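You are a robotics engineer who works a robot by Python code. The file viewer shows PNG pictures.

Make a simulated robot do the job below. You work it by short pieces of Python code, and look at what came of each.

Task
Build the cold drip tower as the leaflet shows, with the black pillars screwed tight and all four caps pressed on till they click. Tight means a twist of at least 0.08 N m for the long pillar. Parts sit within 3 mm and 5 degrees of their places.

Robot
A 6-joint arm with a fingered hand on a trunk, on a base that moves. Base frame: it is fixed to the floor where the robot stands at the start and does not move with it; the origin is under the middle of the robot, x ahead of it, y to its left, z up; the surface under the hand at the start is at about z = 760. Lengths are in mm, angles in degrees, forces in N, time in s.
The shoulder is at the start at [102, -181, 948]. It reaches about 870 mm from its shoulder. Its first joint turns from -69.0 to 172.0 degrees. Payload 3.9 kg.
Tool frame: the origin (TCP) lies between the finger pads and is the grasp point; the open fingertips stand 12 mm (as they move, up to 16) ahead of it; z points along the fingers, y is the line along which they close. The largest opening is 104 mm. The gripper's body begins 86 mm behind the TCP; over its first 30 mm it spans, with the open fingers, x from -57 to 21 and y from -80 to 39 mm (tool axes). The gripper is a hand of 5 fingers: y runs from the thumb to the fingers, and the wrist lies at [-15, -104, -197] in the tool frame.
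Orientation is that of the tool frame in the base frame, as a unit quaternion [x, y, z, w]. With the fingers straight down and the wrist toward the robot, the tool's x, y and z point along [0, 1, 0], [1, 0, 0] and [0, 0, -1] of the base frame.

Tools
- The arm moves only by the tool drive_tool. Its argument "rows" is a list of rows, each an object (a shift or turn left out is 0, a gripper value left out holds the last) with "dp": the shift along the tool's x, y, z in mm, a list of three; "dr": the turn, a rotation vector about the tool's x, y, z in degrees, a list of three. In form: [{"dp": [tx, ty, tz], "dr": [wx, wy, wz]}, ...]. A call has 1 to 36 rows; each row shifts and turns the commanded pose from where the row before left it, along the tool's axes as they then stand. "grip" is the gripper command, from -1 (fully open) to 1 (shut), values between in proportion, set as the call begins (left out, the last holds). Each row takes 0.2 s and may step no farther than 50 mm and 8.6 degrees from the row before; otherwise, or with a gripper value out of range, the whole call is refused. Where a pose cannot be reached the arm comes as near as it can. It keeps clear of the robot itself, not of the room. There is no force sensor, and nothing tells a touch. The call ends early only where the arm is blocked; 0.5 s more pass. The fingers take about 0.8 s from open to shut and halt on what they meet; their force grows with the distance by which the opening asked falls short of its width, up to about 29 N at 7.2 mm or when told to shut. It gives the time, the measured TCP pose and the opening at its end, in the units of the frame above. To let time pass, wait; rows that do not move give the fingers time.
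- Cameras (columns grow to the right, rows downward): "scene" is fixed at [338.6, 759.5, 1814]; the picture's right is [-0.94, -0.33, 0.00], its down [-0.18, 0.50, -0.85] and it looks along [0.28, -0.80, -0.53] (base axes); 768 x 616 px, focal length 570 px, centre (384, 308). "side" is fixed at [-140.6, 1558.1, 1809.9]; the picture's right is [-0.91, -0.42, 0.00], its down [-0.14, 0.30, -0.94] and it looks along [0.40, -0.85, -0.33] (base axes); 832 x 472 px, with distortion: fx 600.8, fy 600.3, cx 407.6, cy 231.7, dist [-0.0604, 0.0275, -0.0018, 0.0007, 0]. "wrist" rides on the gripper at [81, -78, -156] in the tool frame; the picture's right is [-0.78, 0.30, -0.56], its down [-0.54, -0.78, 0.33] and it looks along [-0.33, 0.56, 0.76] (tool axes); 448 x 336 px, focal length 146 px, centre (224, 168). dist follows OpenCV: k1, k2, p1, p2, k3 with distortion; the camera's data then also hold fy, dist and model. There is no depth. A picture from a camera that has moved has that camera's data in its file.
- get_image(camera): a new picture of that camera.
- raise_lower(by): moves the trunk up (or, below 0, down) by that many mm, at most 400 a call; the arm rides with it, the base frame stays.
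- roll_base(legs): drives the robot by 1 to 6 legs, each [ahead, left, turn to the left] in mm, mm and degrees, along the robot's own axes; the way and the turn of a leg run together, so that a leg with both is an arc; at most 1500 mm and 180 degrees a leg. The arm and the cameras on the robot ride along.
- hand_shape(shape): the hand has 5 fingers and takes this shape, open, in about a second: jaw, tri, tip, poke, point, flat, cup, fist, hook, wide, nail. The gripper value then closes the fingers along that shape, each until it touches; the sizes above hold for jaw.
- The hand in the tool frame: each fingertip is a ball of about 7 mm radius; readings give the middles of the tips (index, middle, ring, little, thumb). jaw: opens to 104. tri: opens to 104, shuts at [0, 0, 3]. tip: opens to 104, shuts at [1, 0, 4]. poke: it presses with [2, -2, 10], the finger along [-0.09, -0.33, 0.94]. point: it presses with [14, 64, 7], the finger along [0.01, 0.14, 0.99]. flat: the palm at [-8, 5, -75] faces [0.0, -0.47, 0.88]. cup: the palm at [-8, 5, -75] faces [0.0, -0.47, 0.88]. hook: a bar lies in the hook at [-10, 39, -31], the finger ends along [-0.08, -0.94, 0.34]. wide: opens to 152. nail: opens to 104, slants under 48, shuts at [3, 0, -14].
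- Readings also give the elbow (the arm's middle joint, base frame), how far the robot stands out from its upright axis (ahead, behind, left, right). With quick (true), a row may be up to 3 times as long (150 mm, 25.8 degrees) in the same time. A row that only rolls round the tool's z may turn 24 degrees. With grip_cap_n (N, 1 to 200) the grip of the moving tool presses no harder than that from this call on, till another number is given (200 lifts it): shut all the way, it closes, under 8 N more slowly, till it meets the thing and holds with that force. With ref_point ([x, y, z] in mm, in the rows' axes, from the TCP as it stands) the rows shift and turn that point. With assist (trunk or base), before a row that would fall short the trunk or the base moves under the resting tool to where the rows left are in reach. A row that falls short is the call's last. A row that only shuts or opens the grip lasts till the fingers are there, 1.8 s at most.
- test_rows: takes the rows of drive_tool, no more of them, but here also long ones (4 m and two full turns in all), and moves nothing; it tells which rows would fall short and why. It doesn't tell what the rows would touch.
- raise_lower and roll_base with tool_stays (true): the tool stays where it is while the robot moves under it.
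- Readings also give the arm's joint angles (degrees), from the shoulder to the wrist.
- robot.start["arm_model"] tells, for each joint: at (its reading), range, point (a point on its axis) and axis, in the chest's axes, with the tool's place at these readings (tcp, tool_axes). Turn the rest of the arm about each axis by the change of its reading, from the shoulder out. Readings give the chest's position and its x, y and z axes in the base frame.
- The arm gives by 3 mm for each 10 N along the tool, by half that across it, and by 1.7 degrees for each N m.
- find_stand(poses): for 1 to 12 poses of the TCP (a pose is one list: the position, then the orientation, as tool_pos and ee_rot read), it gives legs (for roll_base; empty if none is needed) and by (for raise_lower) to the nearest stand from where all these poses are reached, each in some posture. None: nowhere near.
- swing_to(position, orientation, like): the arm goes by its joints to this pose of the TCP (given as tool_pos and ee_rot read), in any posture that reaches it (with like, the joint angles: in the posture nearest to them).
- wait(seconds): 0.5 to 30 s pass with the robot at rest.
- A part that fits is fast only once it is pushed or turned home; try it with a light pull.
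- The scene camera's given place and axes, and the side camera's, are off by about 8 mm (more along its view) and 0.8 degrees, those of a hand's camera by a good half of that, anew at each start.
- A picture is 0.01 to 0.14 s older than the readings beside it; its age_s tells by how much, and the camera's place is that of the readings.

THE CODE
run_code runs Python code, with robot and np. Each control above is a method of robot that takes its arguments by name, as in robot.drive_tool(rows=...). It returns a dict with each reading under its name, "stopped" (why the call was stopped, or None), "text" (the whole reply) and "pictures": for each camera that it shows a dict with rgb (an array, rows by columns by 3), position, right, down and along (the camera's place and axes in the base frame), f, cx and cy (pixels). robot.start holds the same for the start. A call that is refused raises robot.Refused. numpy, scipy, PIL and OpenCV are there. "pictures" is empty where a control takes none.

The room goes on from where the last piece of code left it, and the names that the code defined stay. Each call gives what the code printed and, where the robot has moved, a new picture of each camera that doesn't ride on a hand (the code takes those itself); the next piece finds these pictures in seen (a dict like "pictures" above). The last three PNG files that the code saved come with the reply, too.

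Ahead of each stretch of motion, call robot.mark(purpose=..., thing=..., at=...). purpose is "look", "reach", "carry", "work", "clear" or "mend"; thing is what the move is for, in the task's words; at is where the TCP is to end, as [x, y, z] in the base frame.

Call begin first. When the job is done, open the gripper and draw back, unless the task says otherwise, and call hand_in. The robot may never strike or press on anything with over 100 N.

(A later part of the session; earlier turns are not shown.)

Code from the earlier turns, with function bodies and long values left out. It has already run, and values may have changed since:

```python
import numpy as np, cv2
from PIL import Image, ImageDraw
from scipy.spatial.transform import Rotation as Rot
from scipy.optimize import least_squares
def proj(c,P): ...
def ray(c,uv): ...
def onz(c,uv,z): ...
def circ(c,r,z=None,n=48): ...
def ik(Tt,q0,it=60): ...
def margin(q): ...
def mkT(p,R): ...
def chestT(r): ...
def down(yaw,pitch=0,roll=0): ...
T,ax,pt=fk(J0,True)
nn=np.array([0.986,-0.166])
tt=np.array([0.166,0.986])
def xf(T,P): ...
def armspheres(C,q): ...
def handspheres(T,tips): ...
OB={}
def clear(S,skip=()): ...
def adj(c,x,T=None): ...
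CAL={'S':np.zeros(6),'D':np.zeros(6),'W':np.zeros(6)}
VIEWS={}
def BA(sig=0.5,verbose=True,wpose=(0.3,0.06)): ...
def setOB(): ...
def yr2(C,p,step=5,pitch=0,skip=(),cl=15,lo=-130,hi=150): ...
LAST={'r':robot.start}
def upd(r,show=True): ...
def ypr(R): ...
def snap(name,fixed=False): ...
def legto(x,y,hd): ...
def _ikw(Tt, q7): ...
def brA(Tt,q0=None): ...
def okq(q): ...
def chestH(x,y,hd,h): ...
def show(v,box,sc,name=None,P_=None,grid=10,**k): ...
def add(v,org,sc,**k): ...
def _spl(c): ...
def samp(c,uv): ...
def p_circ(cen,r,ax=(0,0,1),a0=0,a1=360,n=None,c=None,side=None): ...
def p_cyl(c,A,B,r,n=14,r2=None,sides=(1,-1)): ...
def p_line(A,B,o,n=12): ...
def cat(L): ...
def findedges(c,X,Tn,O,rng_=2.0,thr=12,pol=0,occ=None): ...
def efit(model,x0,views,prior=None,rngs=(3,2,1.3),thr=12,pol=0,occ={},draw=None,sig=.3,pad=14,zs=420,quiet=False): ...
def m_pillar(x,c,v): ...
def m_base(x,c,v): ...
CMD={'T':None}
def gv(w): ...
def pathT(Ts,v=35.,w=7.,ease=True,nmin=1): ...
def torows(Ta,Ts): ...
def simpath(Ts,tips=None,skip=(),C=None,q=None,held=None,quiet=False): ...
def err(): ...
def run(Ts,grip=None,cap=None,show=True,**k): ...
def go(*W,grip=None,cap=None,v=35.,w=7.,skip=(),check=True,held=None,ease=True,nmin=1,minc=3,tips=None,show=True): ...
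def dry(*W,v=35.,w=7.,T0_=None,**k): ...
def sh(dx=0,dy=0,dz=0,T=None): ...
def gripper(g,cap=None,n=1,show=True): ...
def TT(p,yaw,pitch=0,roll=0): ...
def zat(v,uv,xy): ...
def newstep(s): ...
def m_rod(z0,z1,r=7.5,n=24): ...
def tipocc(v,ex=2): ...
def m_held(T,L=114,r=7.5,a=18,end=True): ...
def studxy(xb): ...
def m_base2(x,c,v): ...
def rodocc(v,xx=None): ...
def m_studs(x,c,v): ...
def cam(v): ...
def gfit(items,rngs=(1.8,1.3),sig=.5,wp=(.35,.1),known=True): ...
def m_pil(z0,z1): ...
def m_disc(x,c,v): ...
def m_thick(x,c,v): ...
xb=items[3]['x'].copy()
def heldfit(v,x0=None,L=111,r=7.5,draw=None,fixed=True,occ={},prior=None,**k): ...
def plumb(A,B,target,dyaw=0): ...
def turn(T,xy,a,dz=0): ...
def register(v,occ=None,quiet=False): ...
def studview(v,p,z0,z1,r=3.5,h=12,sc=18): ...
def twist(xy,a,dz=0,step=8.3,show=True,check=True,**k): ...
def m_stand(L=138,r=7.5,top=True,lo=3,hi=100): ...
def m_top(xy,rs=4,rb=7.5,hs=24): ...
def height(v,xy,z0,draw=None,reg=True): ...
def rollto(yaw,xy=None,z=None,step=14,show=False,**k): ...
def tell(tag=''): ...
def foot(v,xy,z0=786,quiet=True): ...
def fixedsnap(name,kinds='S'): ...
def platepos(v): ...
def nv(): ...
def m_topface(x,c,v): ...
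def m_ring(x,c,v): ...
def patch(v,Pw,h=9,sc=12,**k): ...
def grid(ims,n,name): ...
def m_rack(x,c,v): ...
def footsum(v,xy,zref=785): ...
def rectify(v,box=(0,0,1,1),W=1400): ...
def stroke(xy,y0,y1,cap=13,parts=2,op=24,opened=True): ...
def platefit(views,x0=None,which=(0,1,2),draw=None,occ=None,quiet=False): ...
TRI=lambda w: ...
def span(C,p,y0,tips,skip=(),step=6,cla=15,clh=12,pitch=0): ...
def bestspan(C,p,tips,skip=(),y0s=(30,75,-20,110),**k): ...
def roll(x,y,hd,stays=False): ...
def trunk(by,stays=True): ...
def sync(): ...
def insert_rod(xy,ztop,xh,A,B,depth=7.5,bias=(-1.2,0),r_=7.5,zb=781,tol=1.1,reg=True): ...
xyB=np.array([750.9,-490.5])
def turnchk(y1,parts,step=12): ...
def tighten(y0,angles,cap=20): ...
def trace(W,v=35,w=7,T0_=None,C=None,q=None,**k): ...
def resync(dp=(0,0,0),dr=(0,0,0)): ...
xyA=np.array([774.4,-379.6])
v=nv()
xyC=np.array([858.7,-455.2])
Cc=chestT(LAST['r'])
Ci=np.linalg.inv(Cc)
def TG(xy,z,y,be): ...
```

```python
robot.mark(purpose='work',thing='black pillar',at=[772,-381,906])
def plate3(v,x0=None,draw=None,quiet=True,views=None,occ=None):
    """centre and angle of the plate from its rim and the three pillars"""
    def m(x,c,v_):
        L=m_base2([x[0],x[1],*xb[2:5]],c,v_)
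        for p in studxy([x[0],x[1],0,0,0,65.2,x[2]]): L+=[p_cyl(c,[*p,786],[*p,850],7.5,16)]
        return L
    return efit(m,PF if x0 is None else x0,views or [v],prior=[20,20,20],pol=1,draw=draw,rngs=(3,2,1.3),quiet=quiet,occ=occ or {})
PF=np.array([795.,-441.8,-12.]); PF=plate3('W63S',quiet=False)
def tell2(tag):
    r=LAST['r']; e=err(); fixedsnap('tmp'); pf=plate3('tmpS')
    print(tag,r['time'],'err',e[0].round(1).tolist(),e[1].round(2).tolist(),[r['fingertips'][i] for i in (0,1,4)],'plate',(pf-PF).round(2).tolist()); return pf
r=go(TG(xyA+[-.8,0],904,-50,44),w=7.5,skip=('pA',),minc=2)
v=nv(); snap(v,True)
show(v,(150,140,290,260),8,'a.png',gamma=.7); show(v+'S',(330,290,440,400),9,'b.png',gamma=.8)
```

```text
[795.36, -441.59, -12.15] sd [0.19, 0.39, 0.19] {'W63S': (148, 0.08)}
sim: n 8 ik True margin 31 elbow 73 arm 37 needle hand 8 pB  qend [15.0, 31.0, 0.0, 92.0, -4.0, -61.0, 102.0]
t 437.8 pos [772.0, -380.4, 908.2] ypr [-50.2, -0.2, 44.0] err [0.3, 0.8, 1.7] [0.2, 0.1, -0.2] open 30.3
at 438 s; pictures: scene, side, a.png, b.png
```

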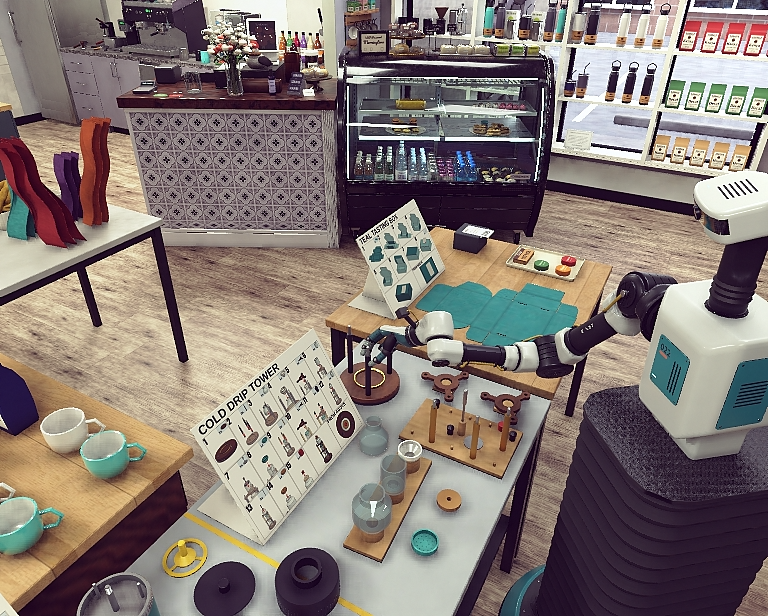

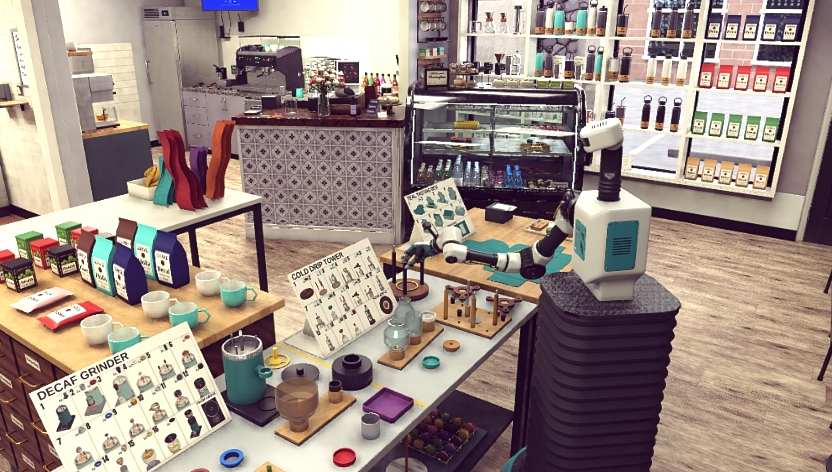

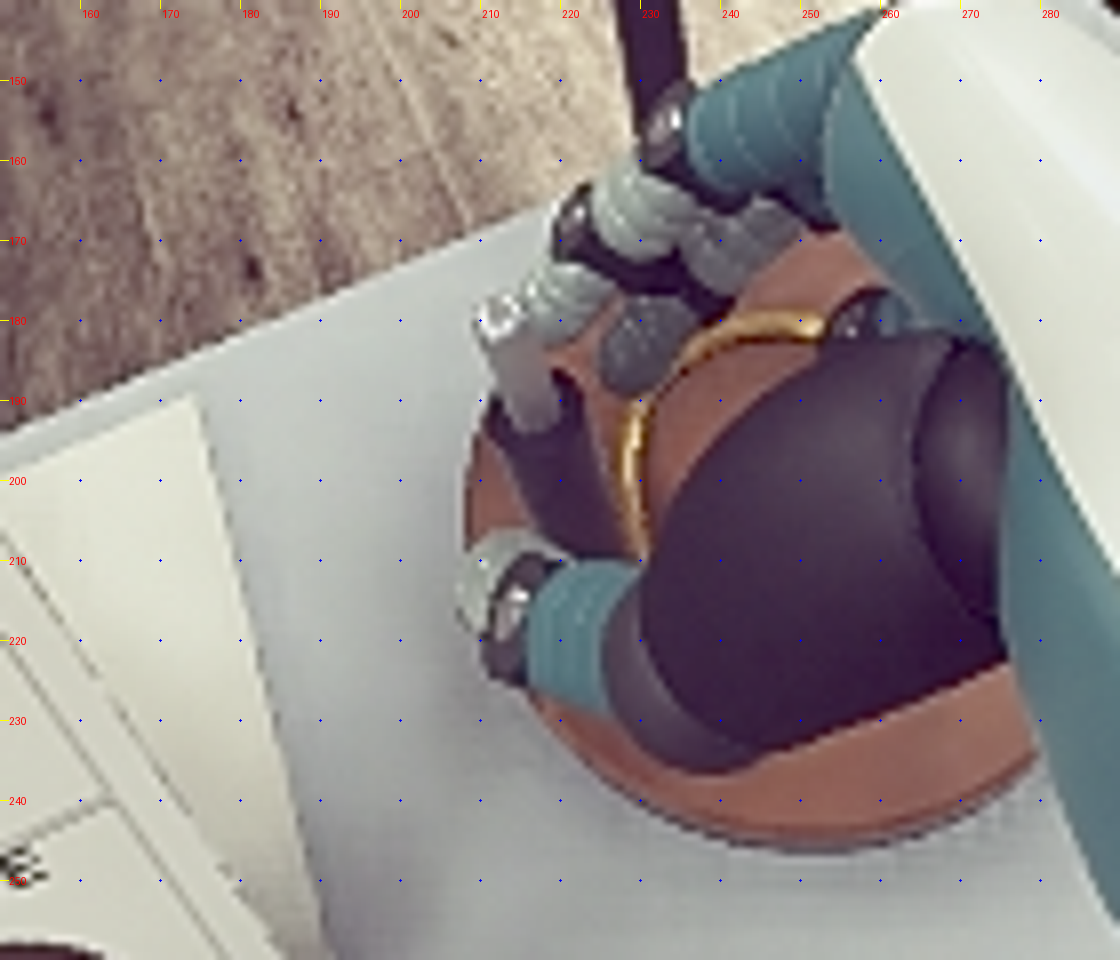

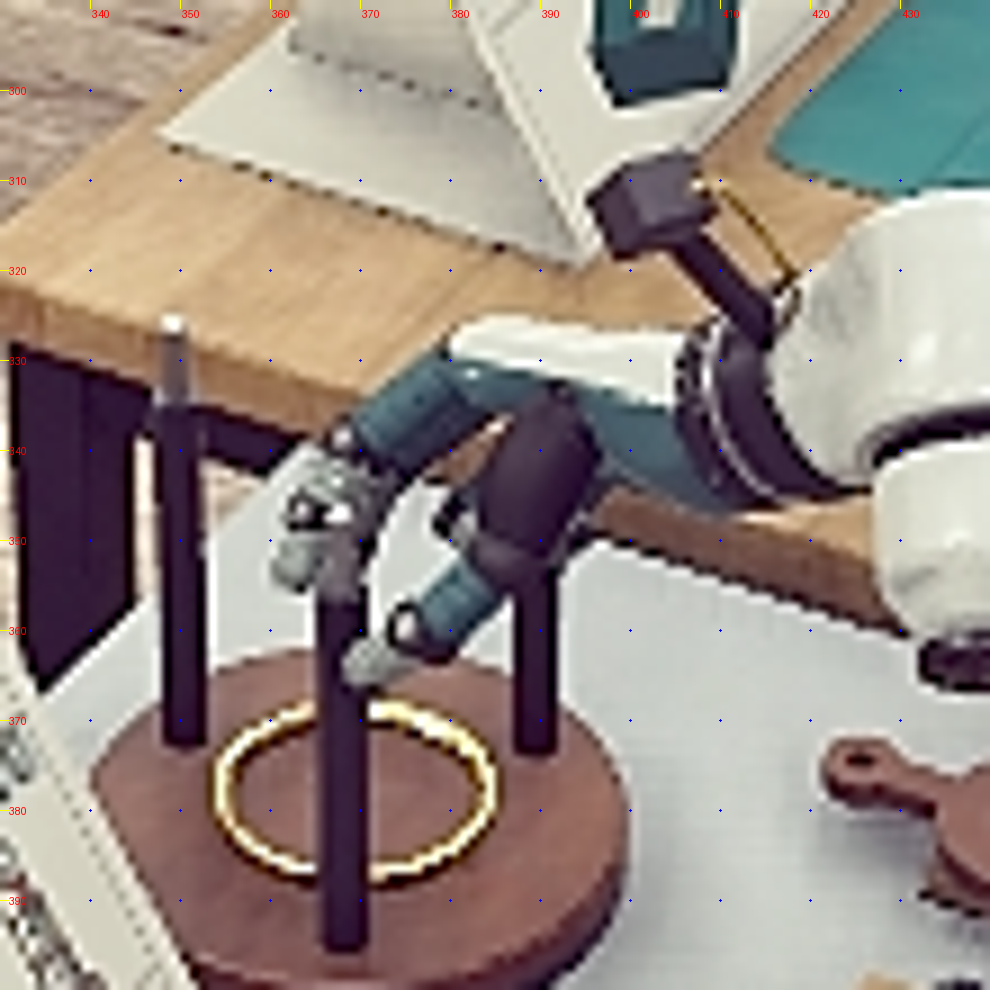

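```python
def tilt_tight(xy,parts=(-9,-9,-8),cap=22,skip=()):
    v0=nv(); snap(v0); tell2('open ')
    gripper(1,cap=cap,show=False); tell2('shut '); v1=nv(); snap(v1); vs=[v0,v1]
    for a in parts:
        twist(xy,a,0,step=4.6,show=False,skip=skip); pf=tell2('swing'); v=nv(); snap(v); vs.append(v)
        if abs(pf[2]-PF[2])>1.0: break
    gripper(gv(28),show=False); pf=tell2('open '); v=nv(); snap(v,True); vs.append(v); return vs,pf
vsA,pf=tilt_tight(xyA+[-.8,0],skip=('pA',))
```

```text
open  437.8 err [0.3, 0.8, 1.7] [0.16, 0.09, -0.2] [[8.6, 22.0, 4.0], [-9.0, 21.9, 4.0], [-0.7, -22.9, 2.0]] plate [-0.01, 0.04, 0.0]
shut  439.8 err [0.3, 0.4, 0.8] [0.15, 0.32, -0.03] [[9.8, 8.2, 3.7], [-8.7, 9.9, 2.6], [-0.1, -12.6, 3.0]] plate [0.01, 0.07, -0.08]
swing 440.7 err [1.6, 0.8, 2.2] [0.12, 0.12, 0.23] [[9.8, 8.2, 3.7], [-9.4, 9.8, 4.4], [-2.6, -12.3, 1.8]] plate [0.03, 0.07, -0.07]
swing 441.4 err [1.6, 0.9, 2.4] [0.36, 0.29, 0.05] [[9.8, 8.2, 3.7], [-9.2, 11.1, 3.4], [-2.1, -12.2, 2.9]] plate [0.03, -0.03, -0.04]
swing 442.2 err [0.5, 0.8, 2.2] [0.12, 0.35, 0.32] [[8.0, 10.4, 3.8], [-9.6, 10.1, 4.2], [-3.5, -11.7, 2.8]] plate [0.07, -0.01, -0.0]
open  444.4 err [0.7, -1.2, -0.1] [-0.11, 0.32, -0.02] [[8.6, 21.0, 4.5], [-8.1, 20.9, 4.5], [-0.1, -21.9, 2.8]] plate [0.06, 0.04, 0.03]
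at 444 s; pictures: scene, side
```

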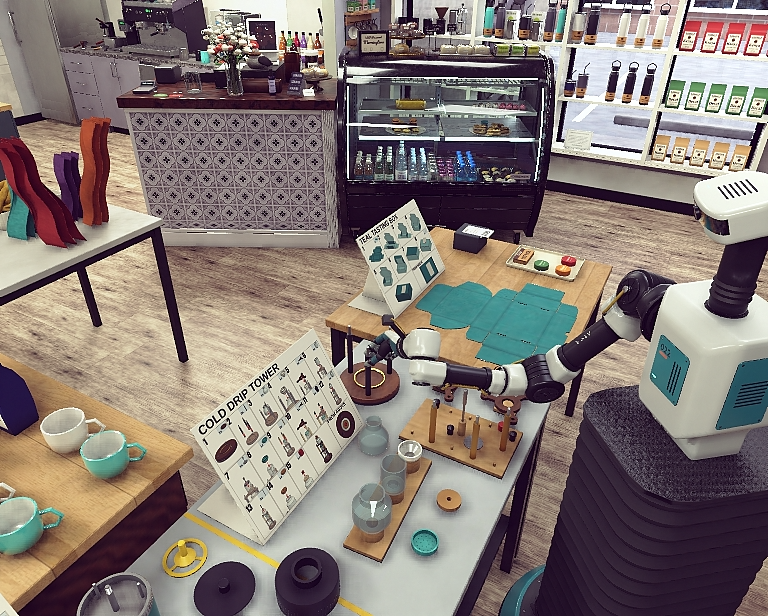

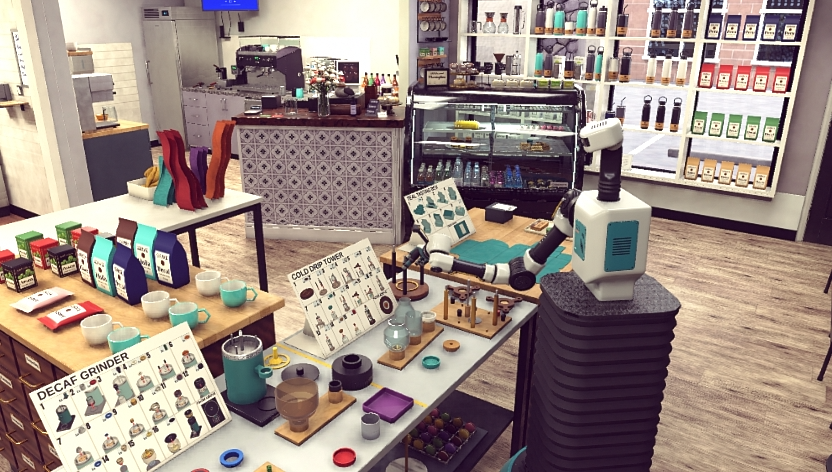

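```python
HANDMASK=np.zeros((336,448),np.uint8); cv2.fillPoly(HANDMASK,[np.array([(190,170),(225,135),(280,130),(330,150),(390,195),(448,195),(448,336),(300,336),(270,260),(190,262)])],255)
def depthpt(c,uv):
    p=onz(c,uv,760); d=ray(c,uv)
    if d[2]<-.15:
        a=p[:2]@nn; b=p[:2]@tt
        if 385<a<985 and b>-490: return p,1
        if b<-490 and 385<a<1150 and b>-1380: return p,1
        return onz(c,uv,0),0
    return c['position']+d*3500,0
def relpose(va,vb):
    ca=adj(VIEWS[va][1],CAL['W']); ga=cv2.cvtColor(ca['rgb'],cv2.COLOR_RGB2GRAY); gb=cv2.cvtColor(VIEWS[vb][1]['rgb'],cv2.COLOR_RGB2GRAY)
    gb=np.clip(gb*(ga.mean()/gb.mean()),0,255).astype(np.uint8); ga=cv2.GaussianBlur(ga,(0,0),.8); gb=cv2.GaussianBlur(gb,(0,0),.8)
    p0=cv2.goodFeaturesToTrack(ga,500,.005,6,mask=255-HANDMASK); p1,st,_=cv2.calcOpticalFlowPyrLK(ga,gb,p0,None,winSize=(13,13),maxLevel=2,criteria=(3,50,.001))
    p0=p0[st[:,0]==1,0]+.5; p1=p1[st[:,0]==1,0]+.5; X=np.array([depthpt(ca,u)[0] for u in p0]); tcp=VIEWS[va][1]['T'][:3,3]
    def f(x):
        R=Rot.from_rotvec(np.radians(x[3:])).as_matrix(); Xn=(X-tcp-x[:3])@R+tcp
        return (proj(ca,Xn)-p1).ravel()
    o=least_squares(f,np.zeros(6),loss='cauchy',f_scale=.12); print(va,vb,'move',o.x[:3].round(2).tolist(),'rot',o.x[3:].round(3).tolist(),len(p0),'med %.2f'%np.median(np.abs(o.fun))); return o.x
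print(vsA)
relpose(vsA[0],vsA[1]); relpose(vsA[-1],vsA[-2])
relpose('W12','W11'); relpose('W15','W15h'); relpose('W16','W16h')
```

```text
['W65', 'W66', 'W67', 'W68', 'W69', 'W70']
W65 W66 move [0.25, -0.2, -0.77] rot [-0.027, 0.082, 0.073] 500 med 0.08
W70 W69 move [-0.64, 0.98, 1.42] rot [0.116, 0.027, 0.434] 500 med 0.11
W12 W11 move [-0.78, -0.21, 1.49] rot [-0.02, -0.204, -0.052] 500 med 0.09
W15 W15h move [-1.16, 1.0, 0.09] rot [-0.061, -0.078, -0.159] 500 med 0.10
W16 W16h move [-0.44, 0.4, 0.74] rot [-0.019, -0.109, -0.478] 500 med 0.09
at 444 s; pictures: none, as the robot has not moved
```

```python
twist(xyA+[-.8,0],26,-1,step=8.5,show=False,skip=('pA',))
vsA2,pf=tilt_tight(xyA+[-.8,0],parts=(-13,-13),cap=29,skip=('pA',))
relpose(vsA2[-1],vsA2[-2]);
```

```text
open  446.2 err [1.1, -1.3, -0.3] [0.11, -0.2, -0.14] [[8.6, 21.0, 4.5], [-8.1, 20.9, 4.5], [-0.1, -21.9, 2.8]] plate [0.01, 0.0, -0.03]
shut  447.6 err [1.0, -0.6, -1.0] [0.07, -0.1, -0.12] [[8.6, 9.2, 4.3], [-6.9, 10.7, 2.7], [0.2, -13.7, 3.1]] plate [-0.0, 0.04, -0.02]
swing 448.7 err [-1.0, -0.6, 0.5] [0.66, 0.21, -0.03] [[10.5, 8.9, 4.0], [-5.7, 11.0, 3.8], [-2.1, -12.5, 1.3]] plate [0.06, -0.02, -0.02]
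swing 449.7 err [1.8, 1.8, 0.4] [0.24, 0.26, 0.35] [[10.5, 8.9, 4.0], [-6.9, 10.6, 4.5], [-2.2, -12.9, 2.0]] plate [0.09, -0.02, 0.02]
open  451.1 err [2.6, -2.0, -0.5] [0.34, 0.01, -0.11] [[8.7, 20.8, 3.4], [-7.7, 20.9, 4.0], [0.6, -22.1, 3.4]] plate [0.07, 0.06, 0.07]
W75 W74 move [-1.19, 2.49, 0.55] rot [-0.033, -0.018, 0.589] 497 med 0.10
at 451 s; pictures: scene, side
```

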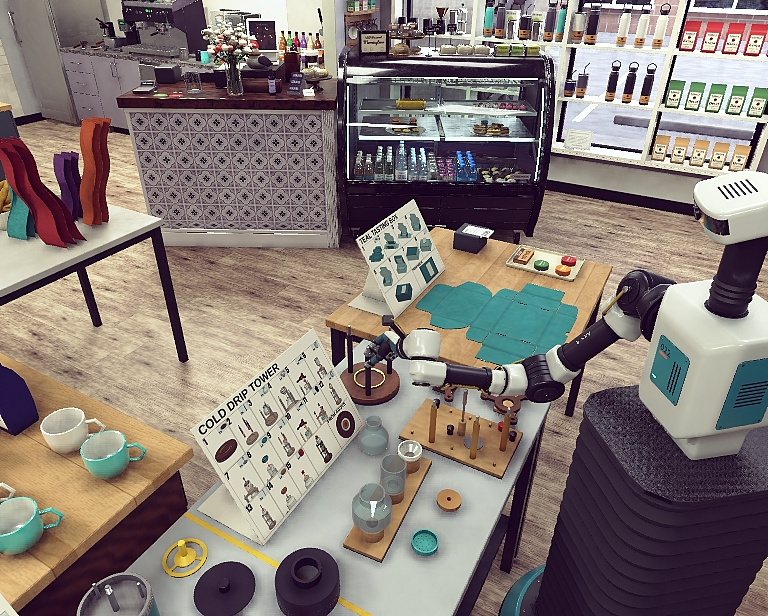

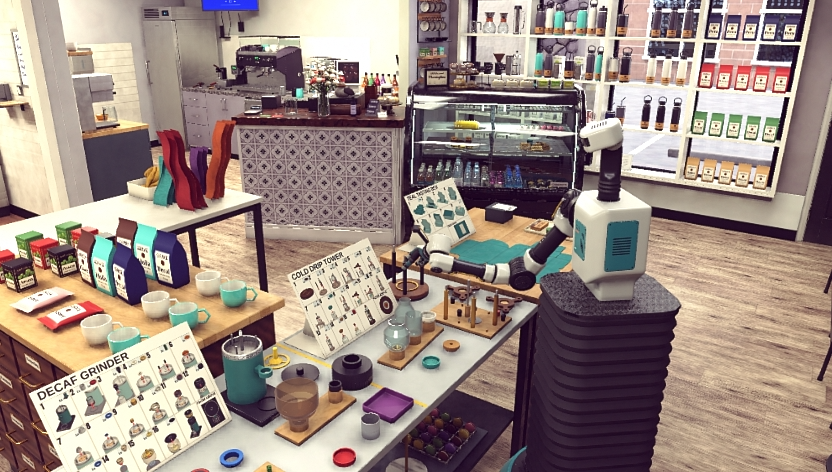

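```python
robot.mark(purpose='work',thing='black pillar',at=[749,-491,906])
resync((1,-1,0))
W=[sh(dz=35),sh(-2,-3,62),TG(xyB+[-2,15],966,-48,44),TG(xyB,945,-42,44),TG(xyB,903,-42,44)]
trace(W,skip=('pA','pB'),v=30)
Ts=pathT([CMD['T']]+W,30,7); print([round(clear(handspheres(T,TRI(28)))[0],1) for T in Ts])
r=go(*W,skip=('pA','pB'),v=30)
vsB,pf=tilt_tight(xyB,parts=(-19,-19),cap=29,skip=('pB',))
relpose(vsB[-1],vsB[-2]);
```

```text
sim: n 10 ik False margin 0 elbow 83 arm 17 needle hand 76 pC  qend [-49.0, 100.0, 0.0, 86.0, -20.0, -23.0, 172.0]
   [(18, 83, -77), (22, 91, -83), (42, 102, -74), None, None]
[np.float64(5.5), np.float64(5.9), np.float64(16.5), np.float64(23.5), np.float64(20.3), np.float64(10.4), np.float64(8.6), np.float64(5.4), np.float64(5.4), np.float64(5.4)]
sim: n 10 ik False margin 0 elbow 83 arm 17 needle hand 76 pC  qend [-49.0, 100.0, 0.0, 86.0, -20.0, -23.0, 172.0]
Traceback (most recent call last):
  File "code79", line 7, in <module>
    r=go(*W,skip=('pA','pB'),v=30)
AssertionError: path refused by my check
at 451 s; pictures: none, as the robot has not moved
```

```python
for W in ([sh(dz=35),sh(-2,-3,60),TG(xyB+[0,12],964,-76,44),TG(xyB,935,-72,44),TG(xyB,905,-60,44),TG(xyB,903,-48,44)],):
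    ok,*_=trace(W,skip=('pA','pB'),v=30)
    Ts=pathT([CMD['T']]+W,30,7); print([round(float(clear(handspheres(T,TRI(28)))[0]),1) for T in Ts])
if ok:
    r=go(*W,skip=('pA','pB'),v=30)
    vsB,pf=tilt_tight(xyB,parts=(-19,-19),cap=29,skip=('pB',))
    relpose(vsB[-1],vsB[-2]);
```

```text
sim: n 11 ik True margin 30 elbow 83 arm 17 needle hand 76 pC  qend [-8.0, 58.0, 0.0, 96.0, 10.0, -46.0, 121.0]
   [(18, 83, -77), (22, 90, -84), (34, 97, -84), (43, 97, -75), (51, 96, -57), (58, 95, -45)]
[5.5, 6.2, 14.3, 24.8, 9.2, 4.7, 5.5, 5.5, 5.4, 5.4, 5.4]
sim: n 11 ik True margin 30 elbow 83 arm 17 needle hand 76 pC  qend [-8.0, 58.0, 0.0, 96.0, 10.0, -46.0, 121.0]
t 453.7 pos [748.5, -492.8, 904.7] ypr [-48.1, -0.3, 44.4] err [-0.6, -0.7, -0.8] [0.5, -0.1, -0.1] open 26.6
open  453.7 err [-0.6, -0.7, -0.8] [0.46, -0.11, -0.13] [[8.7, 20.8, 3.4], [-7.7, 20.9, 4.0], [0.6, -22.1, 3.4]] plate [0.01, -0.05, 0.03]
shut  455.3 err [0.2, 0.1, -0.3] [0.48, 0.01, 0.03] [[8.9, 8.6, 3.6], [-7.4, 10.8, 5.1], [-0.5, -13.2, 3.0]] plate [0.0, -0.02, -0.02]
swing 456.8 err [0.5, 0.1, 0.6] [0.25, 0.3, 0.27] [[10.9, 8.0, 3.8], [-7.2, 12.9, 5.0], [-1.7, -11.9, 1.9]] plate [0.01, -0.01, -0.02]
swing 458.3 err [0.4, 2.1, 1.3] [0.58, -0.07, 0.69] [[10.0, 7.9, 4.0], [-7.7, 13.6, 4.8], [-3.6, -9.9, 3.4]] plate [0.0, 0.01, -0.02]
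open  459.7 err [-0.8, 0.6, -1.1] [0.52, -0.03, -0.08] [[8.9, 21.1, 4.1], [-8.0, 21.9, 3.1], [-0.4, -21.4, 3.2]] plate [-0.02, -0.0, 0.01]
W80 W79 move [2.11, 1.66, 1.44] rot [0.003, -0.054, 0.758] 497 med 0.12
at 460 s; pictures: scene, side
```

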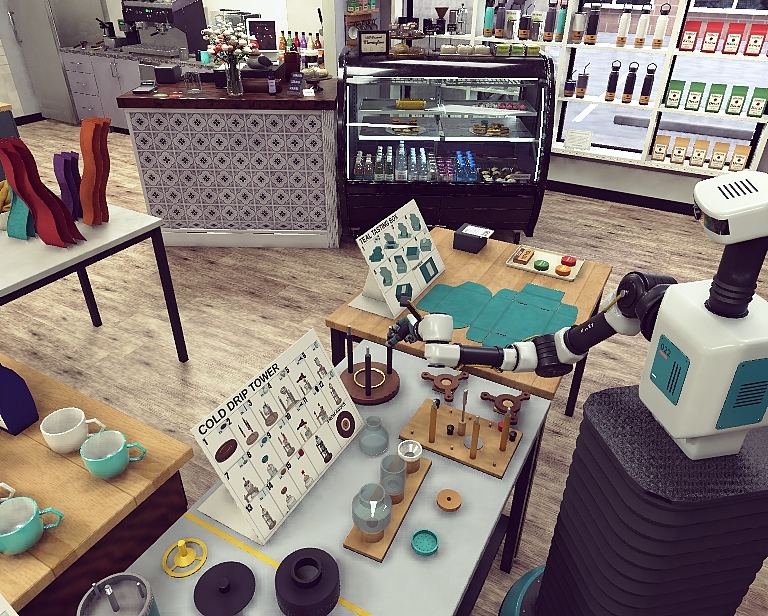

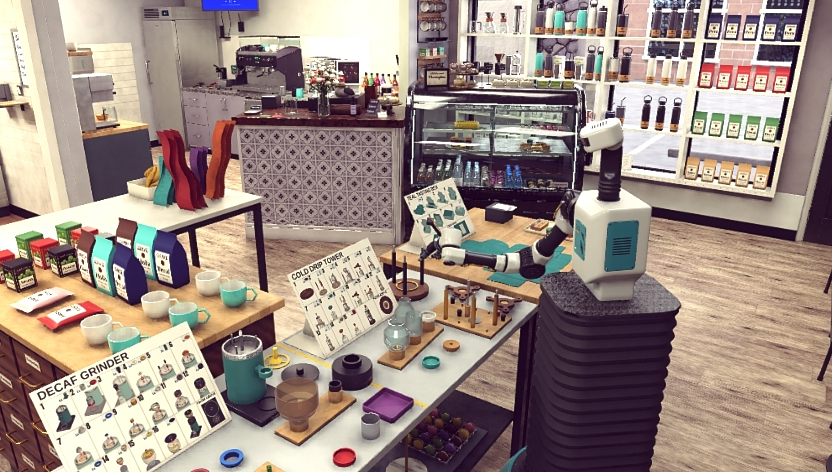

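```python
robot.mark(purpose='work',thing='black pillar',at=[857,-457,906])
W=[sh(dz=35),sh(1,1,60),TG(xyC+[-45,-14],967,-55,43),TG(xyC+[-3,-1],960,-32,42),TG(xyC,930,-20,42),TG(xyC,904,-14,42)]
ok,*_=trace(W,skip=('pB','pC'),v=30)
Ts=pathT([CMD['T']]+W,30,7); print([round(float(clear(handspheres(T,TRI(28)))[0]),1) for T in Ts])
if ok:
    r=go(*W,skip=('pB','pC'),v=30)
    vsC,pf=tilt_tight(xyC,parts=(-16,-15),cap=29,skip=('pC',))
    relpose(vsC[-1],vsC[-2]);
```

```text
sim: n 14 ik True margin 28 elbow 43 arm 77 pB hand 66 pA  qend [45.0, 45.0, 0.0, 43.0, 62.0, -49.0, 17.0]
   [(32, 88, -83), (35, 93, -87), (40, 91, -76), (44, 87, -64), (45, 78, -55), (46, 67, -50), (45, 49, -49)]
[5.4, 5.3, 10.6, 15.4, 26.0, 39.2, 37.4, 26.9, 15.8, 9.6, 6.4, 5.1, 5.2, 5.2]
sim: n 14 ik True margin 28 elbow 43 arm 77 pB hand 66 pA  qend [45.0, 45.0, 0.0, 43.0, 62.0, -49.0, 17.0]
t 463.9 pos [856.0, -457.2, 906.9] ypr [-14.3, -0.3, 42.2] err [-2.1, 0.3, 0.3] [0.3, 0.2, -0.3] open 28.0
open  463.9 err [-2.1, 0.3, 0.3] [0.3, 0.22, -0.26] [[8.9, 21.1, 4.1], [-8.0, 21.9, 3.1], [-0.4, -21.4, 3.2]] plate [-0.0, -0.04, 0.03]
shut  465.3 err [-1.1, 1.7, 1.0] [0.3, 0.22, -0.26] [[9.0, 9.5, 3.4], [-7.3, 12.9, 3.1], [0.1, -11.7, 2.2]] plate [0.01, -0.06, 0.02]
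swing 466.6 err [-1.1, 1.7, 0.6] [-0.02, 0.35, -0.17] [[12.6, 8.5, 3.3], [-11.4, 12.9, 3.8], [-1.7, -9.4, 1.6]] plate [0.0, -0.04, 0.02]
swing 467.9 err [-0.4, 3.0, 0.8] [0.22, 0.08, 0.3] [[9.2, 9.8, 3.2], [-9.3, 14.4, 4.7], [-4.3, -8.6, 0.7]] plate [0.16, -0.47, -0.14]
open  470.1 err [-0.7, 1.2, 0.1] [0.14, -0.07, 0.01] [[9.1, 20.4, 3.9], [-8.6, 21.4, 4.7], [0.2, -21.7, 2.7]] plate [0.18, -0.48, -0.15]
W85 W84 move [0.33, 2.89, 1.23] rot [-0.128, 0.16, 0.276] 499 med 0.10
at 470 s; pictures: scene, side
```

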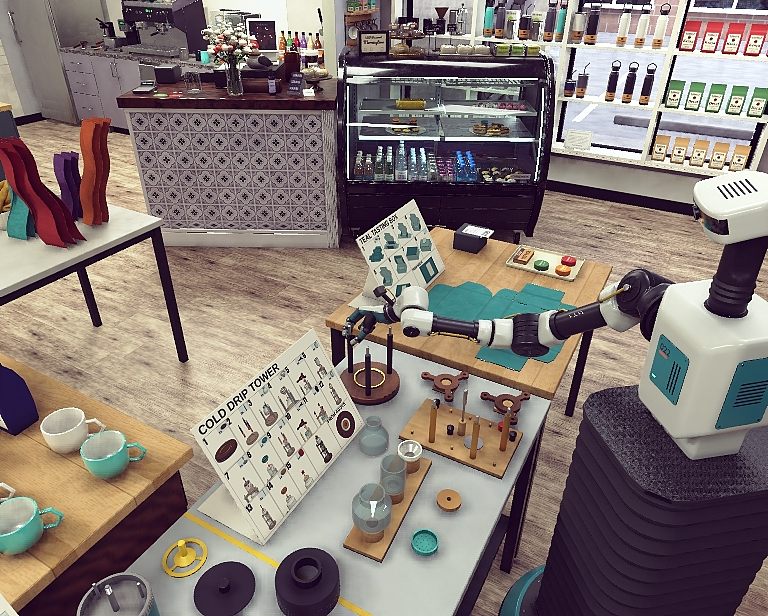

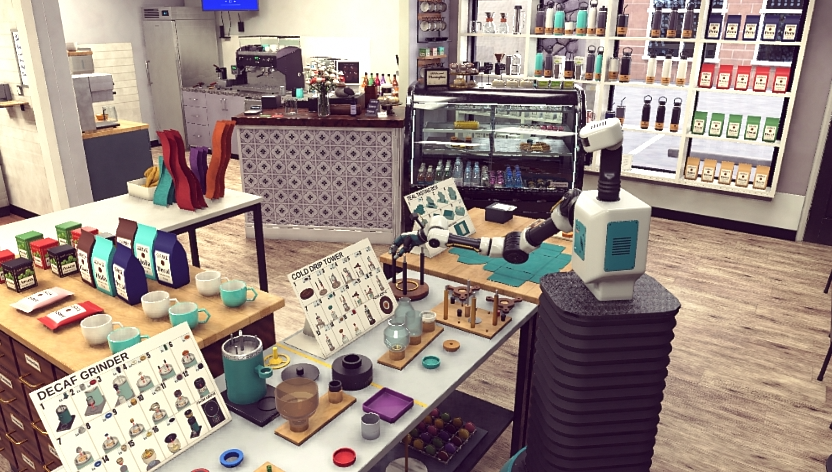

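```python
def pview(v,Pw,half_mm=60,size=360,lines=None,gamma=1,rot=True):
    """an upright virtual view of the point Pw from view v"""
    c=cam(v); d=np.array(Pw,float)-c['position']; D=np.linalg.norm(d); a=d/D; rt=np.cross(a,[0,0,1.]); rt/=np.linalg.norm(rt); dn=np.cross(a,rt)
    vc={'position':c['position'],'right':rt,'down':dn,'along':a,'f':size/2*D/half_mm,'cx':size/2,'cy':size/2}
    g=(np.arange(size)+.5-size/2)/vc['f']; X=c['position']+100*(a+g[None,:,None]*rt+g[:,None,None]*dn); uv=proj(c,X).astype(np.float32)-.5
    im=c['rgb'] if gamma==1 else (255*(c['rgb']/255.)**gamma).astype(np.uint8)
    o=Image.fromarray(cv2.remap(im,uv[...,0],uv[...,1],cv2.INTER_CUBIC)); dr=ImageDraw.Draw(o); dr.text((2,2),v,fill=(255,255,0))
    for L in lines or []:
        col=(0,255,0)
        if isinstance(L,tuple): L,col=L
        dr.line([tuple(p) for p in proj(vc,L)],fill=col)
    return o
grid([pview(v,[699,-223,805],65,370) for v in ('W85S','W85D','W0','W3','W33','W48','W49','W62')],4,'a.png')
grid([pview(v,[591,-179.5,805],50,370) for v in ('W85S','W85D','W0','W3','W33','W48','W49','W62')],4,'b.png')
```

```text
at 470 s; pictures: a.png, b.png
```

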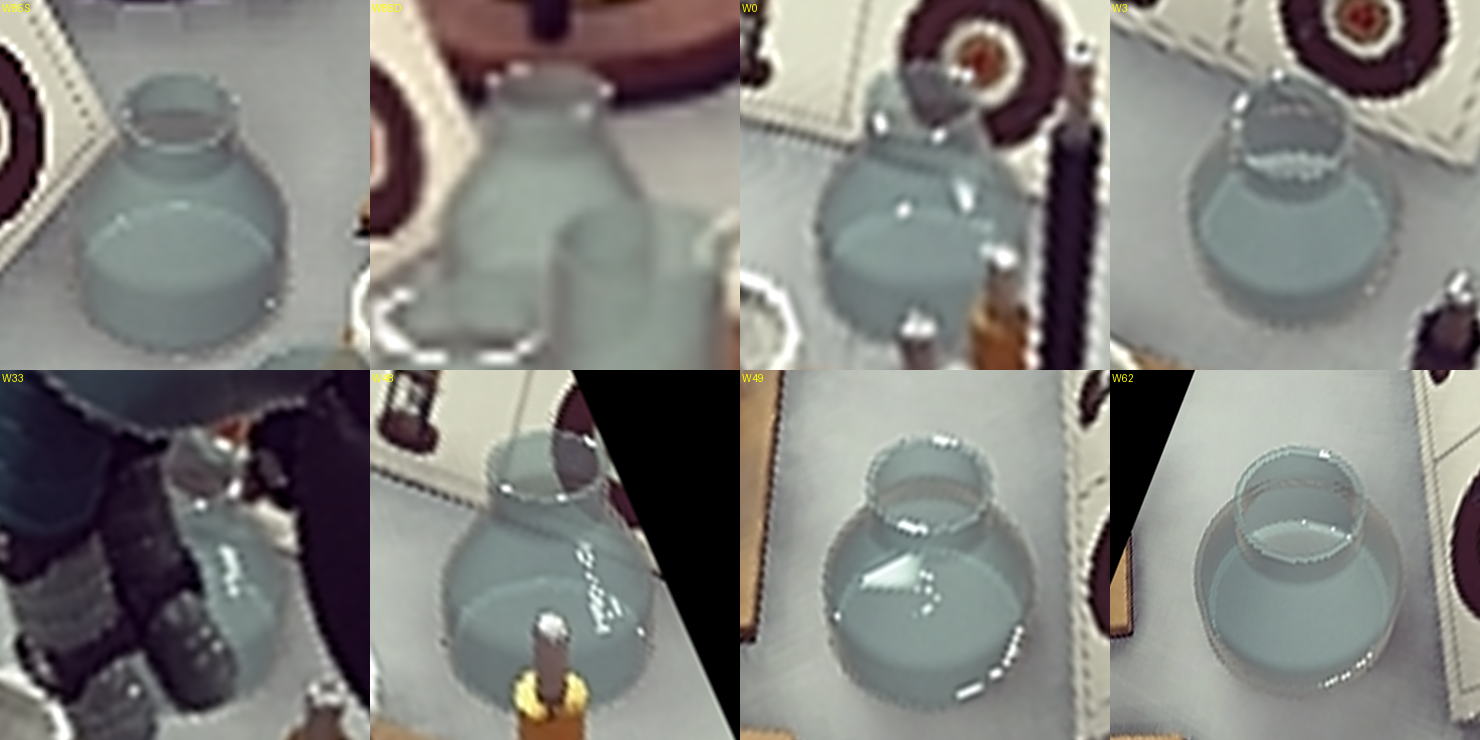

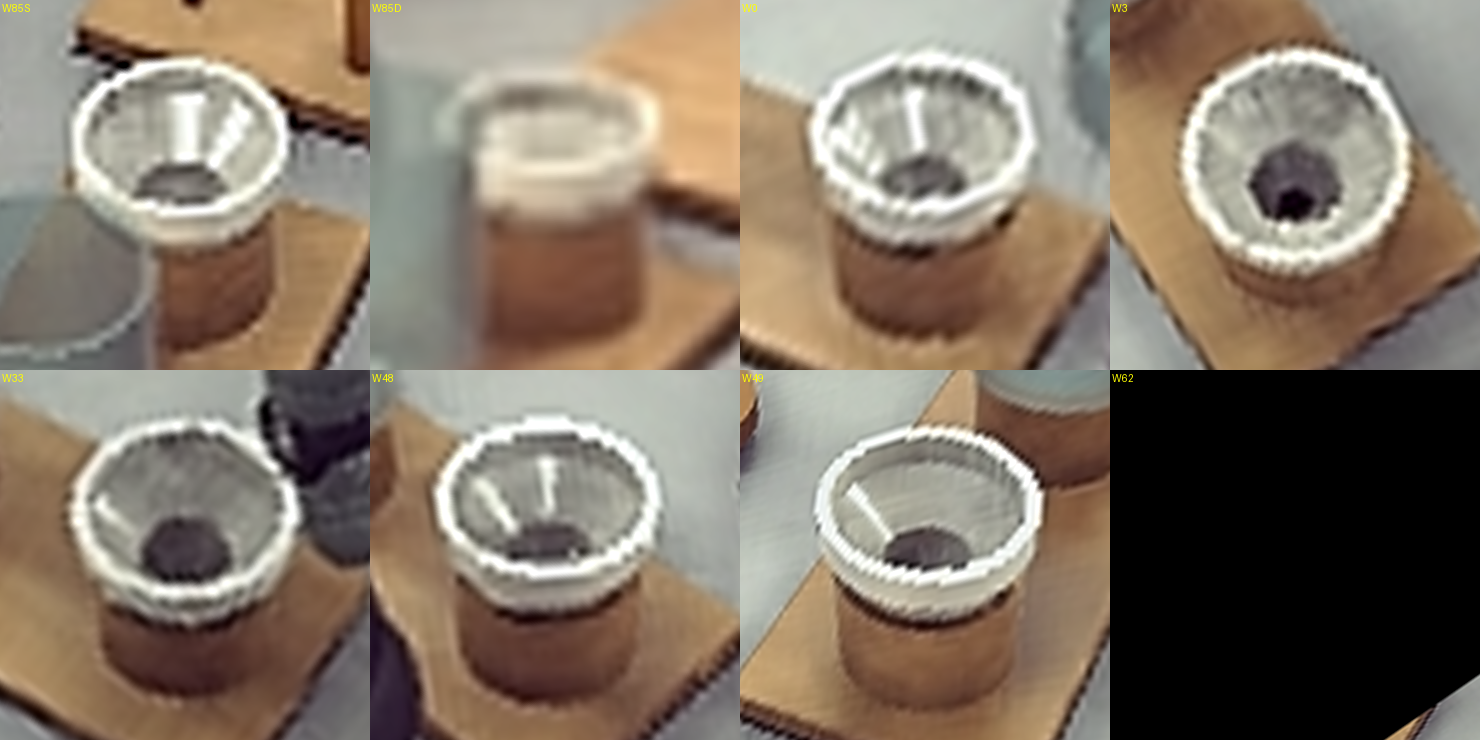

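```python
def m_car(x,c,v):
    return [p_circ([x[0],x[1],x[2]],x[3],c=c,side='far',a1=100,n=24),p_cyl(c,[x[0],x[1],768],[x[0],x[1],795],x[4],10),p_circ([x[0],x[1],760.5],x[4],c=c,side='near',a1=70,n=20)]
xc=efit(m_car,[699,-223,843,20,37],['W85S','W3','W49','W62','W63'],thr=4,draw='a.png',rngs=(2.5,1.8,1.3),pad=6)
L=[circ([xc[0],xc[1],z],r_) for z,r_ in ((xc[2],xc[3]),(828,xc[3]),(800,xc[4]),(760,xc[4]))]
grid([pview(v,[699,-223,805],65,480,lines=L) for v in ('W85S','W85D','W48','W49','W62','W63')],3,'b.png')
def m_ringin(x,c,v): return [p_circ([PF[0],PF[1],x[0]],x[1],c=c,side='near',a1=80,n=30),p_circ([PF[0],PF[1],x[0]],x[2],c=c,side='far',a1=80,n=30)]
efit(m_ringin,[788,40.5,44.7],['W7','W8','W13','W14','W19','W32'],prior=[3,3,3],occ={v:rodocc(v) for v in ['W7','W8','W13','W14','W19','W32']},rngs=(1.2,1),draw='c.png')
```

```text
[699.39, -221.46, 842.21, 18.78, 37.83] sd [0.12, 0.2, 0.6, 0.25, 0.13] {'W85S': (62, 0.39), 'W3': (64, 0.44), 'W49': (64, 0.36), 'W62': (60, 0.21), 'W63': (43, 0.29)}
[788.06, 41.53, 44.96] sd [0.46, 0.09, 0.21] {'W7': (53, 0.23), 'W8': (52, 0.19), 'W13': (58, 0.25), 'W14': (60, 0.12), 'W19': (53, 0.12), 'W32': (22, 0.29)}
at 470 s; pictures: a.png, b.png, c.png
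```

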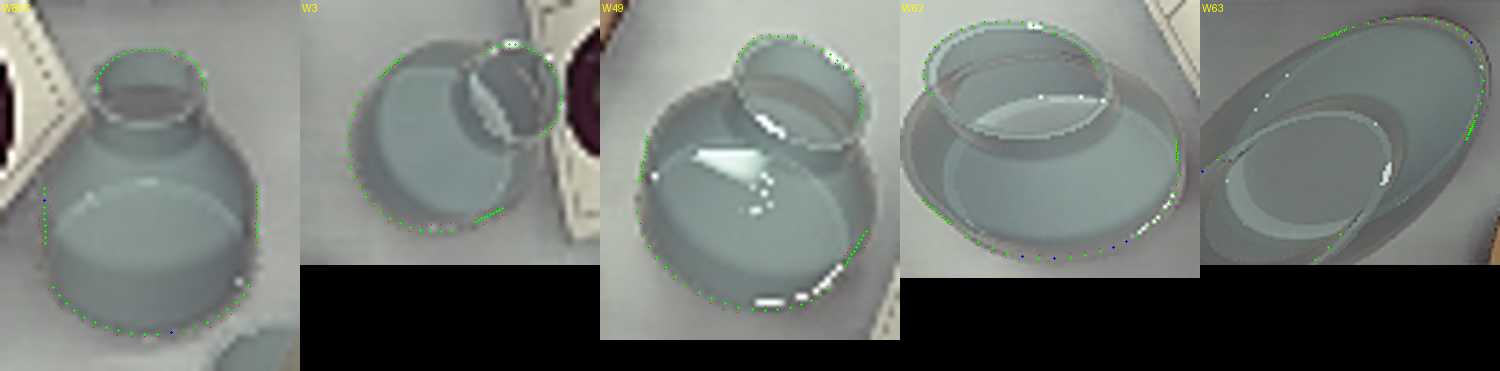

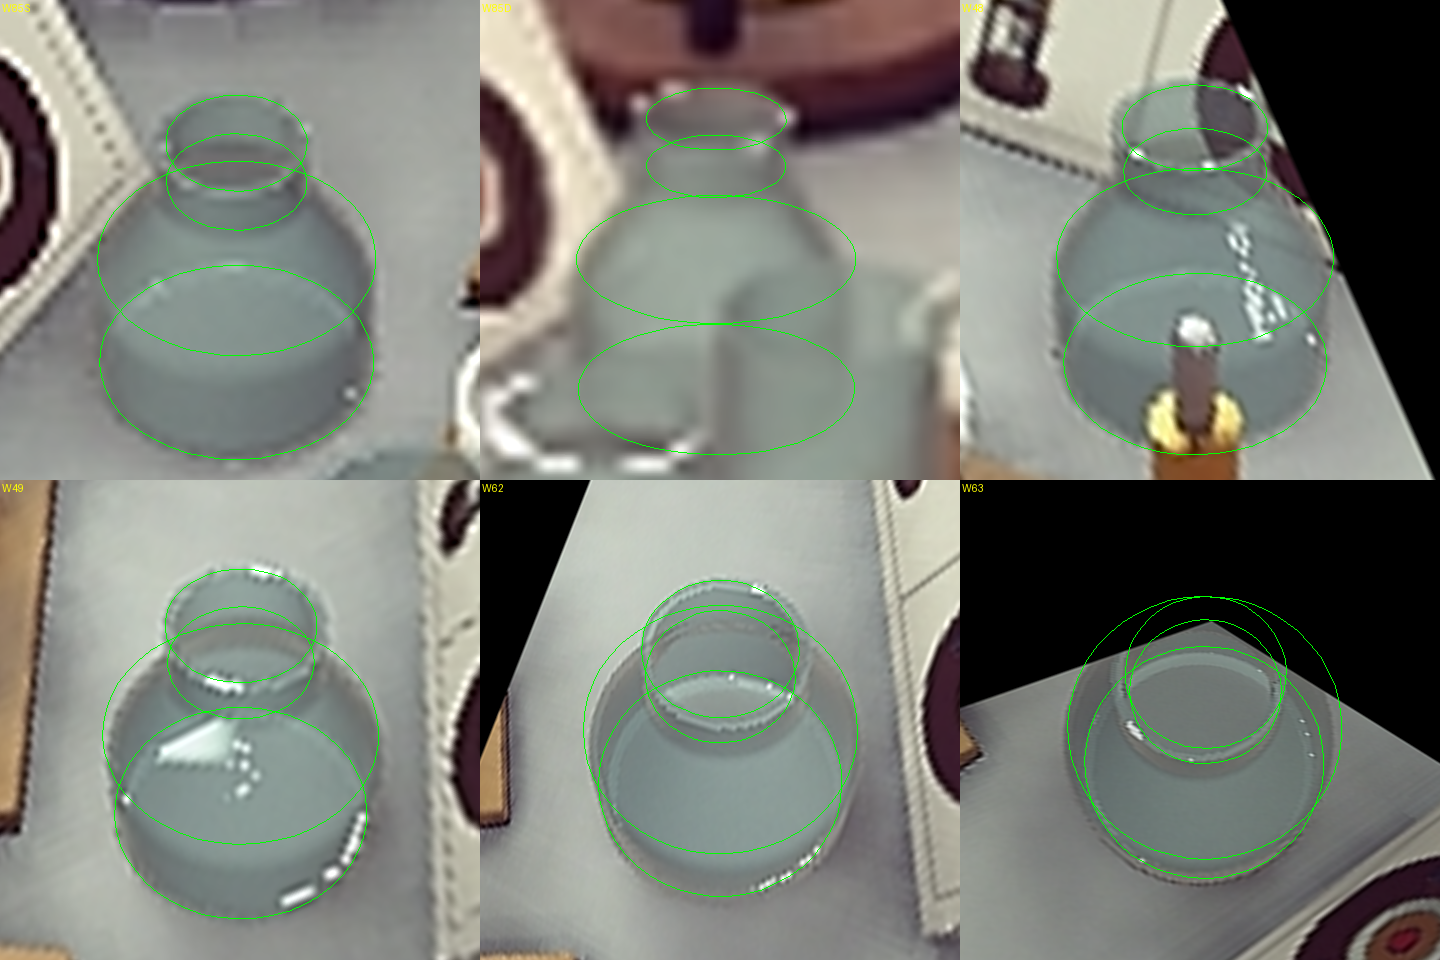

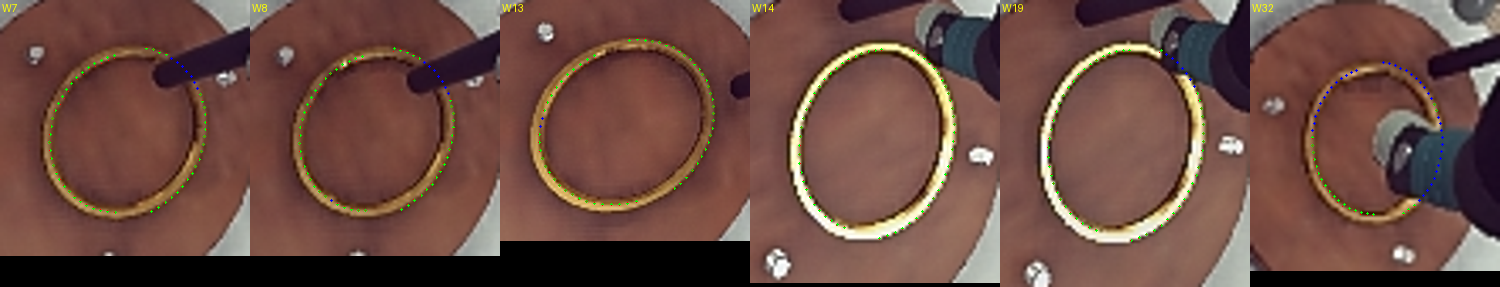

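```python
def carve(views,step=3,box=((-75,45),(-95,85),(-120,16)),thr=26):
    g=np.stack(np.meshgrid(*[np.arange(a,b+1,step) for a,b in box],indexing='ij'),-1); X=g.reshape(-1,3).astype(float); votes=np.zeros(len(X)); seen_=np.zeros(len(X))
    for v in views:
        k=VIEWS[v][0]; bg=VIEWS[k][1]['rgb'].astype(float); im=VIEWS[v][1]['rgb'].astype(float)
        ratio=(im+20)/(bg+20); lum=ratio.mean(-1); chroma=np.abs(ratio/lum[...,None]-1).max(-1)
        isbg=(lum>.74)&(lum<1.1)&(chroma<.07); dark=bg.mean(-1)<75; grey=(np.ptp(bg,axis=-1)<22)&(bg.mean(-1)>150)
        u=proj(cam(v),xf(VIEWS[v][1]['T'],X)).astype(int); ok=~dark[u[:,1],u[:,0]]
        wgt=np.where(grey[u[:,1],u[:,0]],.6,1.)
        votes+=isbg[u[:,1],u[:,0]]*ok*wgt; seen_+=ok
    return g,votes.reshape(g.shape[:3]),seen_.reshape(g.shape[:3])
cand=[]
for v in VIEWS:
    if VIEWS[v][0]=='S' and v[:-1] in VIEWS and 'tips' in VIEWS[v[:-1]][1]:
        t_=VIEWS[v[:-1]][1]['tips']; cand.append((v,ypr(VIEWS[v][1]['T'][:3,:3]).round().tolist(),round(t_[0][1]-t_[4][1]-13)))
sel=[];seenk=set()
for v,a,w_ in cand:
    key=(round(a[0]/8),round(a[2]/8),w_>15,tuple((VIEWS[v][1]['T'][:2,3]/40).round()))
    if key not in seenk and abs(a[1])<5: seenk.add(key); sel.append((v,a,w_))
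print(sel)
vs=[v for v,a,w_ in sel]; g,vo,se=carve(vs+[v[:-1]+'D' for v in vs])
import matplotlib; matplotlib.use('Agg'); import matplotlib.pyplot as plt
fig,ax=plt.subplots(2,4,figsize=(18,11)); S_=handspheres(np.eye(4),TRI(30))
for a_,z in zip(ax.ravel(),(-21,-33,-45,-57,-66,-75,-84,-96)):
    k=int(round((z+120)/3)); a_.imshow((vo[:,:,k]/np.maximum(se[:,:,k],1)).T,origin='lower',extent=(-76.5,46.5,-96.5,86.5),vmin=0,vmax=.5,cmap='gray'); a_.set_title('z=%d'%z); a_.grid(alpha=.3)
    for s_ in S_:
        if abs(s_[2]-z)<s_[3]: a_.add_patch(plt.Circle(s_[:2],np.sqrt(s_[3]**2-(s_[2]-z)**2),fill=False,color='r',lw=.5))
plt.tight_layout(); plt.savefig('a.png',dpi=80)
```

```text
[('W3S', [45.0, -0.0, 0.0], 105), ('W6S', [45.0, -0.0, 0.0], 9), ('W7S', [30.0, -0.0, 0.0], 9), ('W9S', [36.0, 2.0, -0.0], 8), ('W11S', [-49.0, 2.0, -1.0], 4), ('W12S', [-49.0, 2.0, -1.0], 28), ('W13S', [38.0, -0.0, 0.0], 28), ('W14S', [-50.0, -0.0, 0.0], 26), ('W17S', [-55.0, -0.0, 0.0], 27), ('W23S', [-55.0, -0.0, 0.0], 26), ('W32S', [10.0, -0.0, 0.0], 38), ('W33S', [50.0, 0.0, 0.0], 38), ('W34S', [66.0, -0.0, 0.0], 10), ('W37S', [-90.0, -0.0, -0.0], 27), ('W38S', [-92.0, -0.0, -0.0], 26), ('W46S', [-40.0, -0.0, -0.0], 26), ('W48S', [118.0, 0.0, -0.0], 38), ('W49S', [70.0, -0.0, 0.0], 9), ('W52S', [-76.0, 2.0, -0.0], 27), ('W53S', [-77.0, -0.0, -0.0], 26), ('W62S', [23.0, 0.0, 1.0], 26), ('W63S', [-31.0, -0.0, -0.0], 32), ('W64S', [-50.0, -0.0, 44.0], 32), ('W70S', [-76.0, 0.0, 44.0], 30), ('W80S', [-86.0, -1.0, 44.0], 30), ('W85S', [-45.0, -0.0, 42.0], 29)]
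Traceback (most recent call last):
  File "code84", line 22, in <module>
    import matplotlib; matplotlib.use('Agg'); import matplotlib.pyplot as plt
    ^^^^^^^^^^^^^^^^^
ModuleNotFoundError: No module named 'matplotlib'
at 470 s; pictures: none, as the robot has not moved
```

```python
def slices(vo,se,zs,S_,name,extra=None):
    ims=[]
    for z in zs:
        k=int(round((z+120)/3)); a=np.clip(vo[:,:,k]/np.maximum(se[:,:,k],1)/.4,0,1).T[::-1]
        im=Image.fromarray((a*255).astype(np.uint8)).resize((a.shape[1]*9,a.shape[0]*9),Image.BILINEAR).convert('RGB'); d=ImageDraw.Draw(im)
        px=lambda x,y:((x+76.5)*3,(86.5-y)*3)
        for x in range(-60,41,20): d.line([px(x,-95),px(x,85)],fill=(0,120,255) if x else (0,255,0)); d.text(px(x,-88),str(x),fill=(255,0,0))
        for y in range(-80,81,20): d.line([px(-75,y),px(45,y)],fill=(0,120,255) if y else (0,255,0)); d.text(px(-75,y),str(y),fill=(255,0,0))
        for s_ in S_:
            if abs(s_[2]-z)<s_[3]: r_=np.sqrt(s_[3]**2-(s_[2]-z)**2); d.ellipse([*px(s_[0]-r_,s_[1]+r_),*px(s_[0]+r_,s_[1]-r_)],outline=(255,0,0))
        d.text((150,4),'z=%d'%z,fill=(255,0,0)); ims.append(im)
    grid(ims,4,name)
vs=[v for v,a,w_ in sel if 24<w_<40]; g,vo,se=carve(vs+[v[:-1]+'D' for v in vs])
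slices(vo,se,(-9,-21,-33,-45,-57,-69,-81,-96),handspheres(np.eye(4),TRI(30)),'a.png')
def hview(v,size=480,half=95,S_=None):
    T=VIEWS[v][1]['T']; return pview(v,xf(T,[-10,-5,-50]),half,size,gamma=.7)
grid([hview(v) for v in ('W48S','W49S','W33S','W32S','W63S','W38S')],3,'b.png')
```

```text
at 470 s; pictures: a.png, b.png
```

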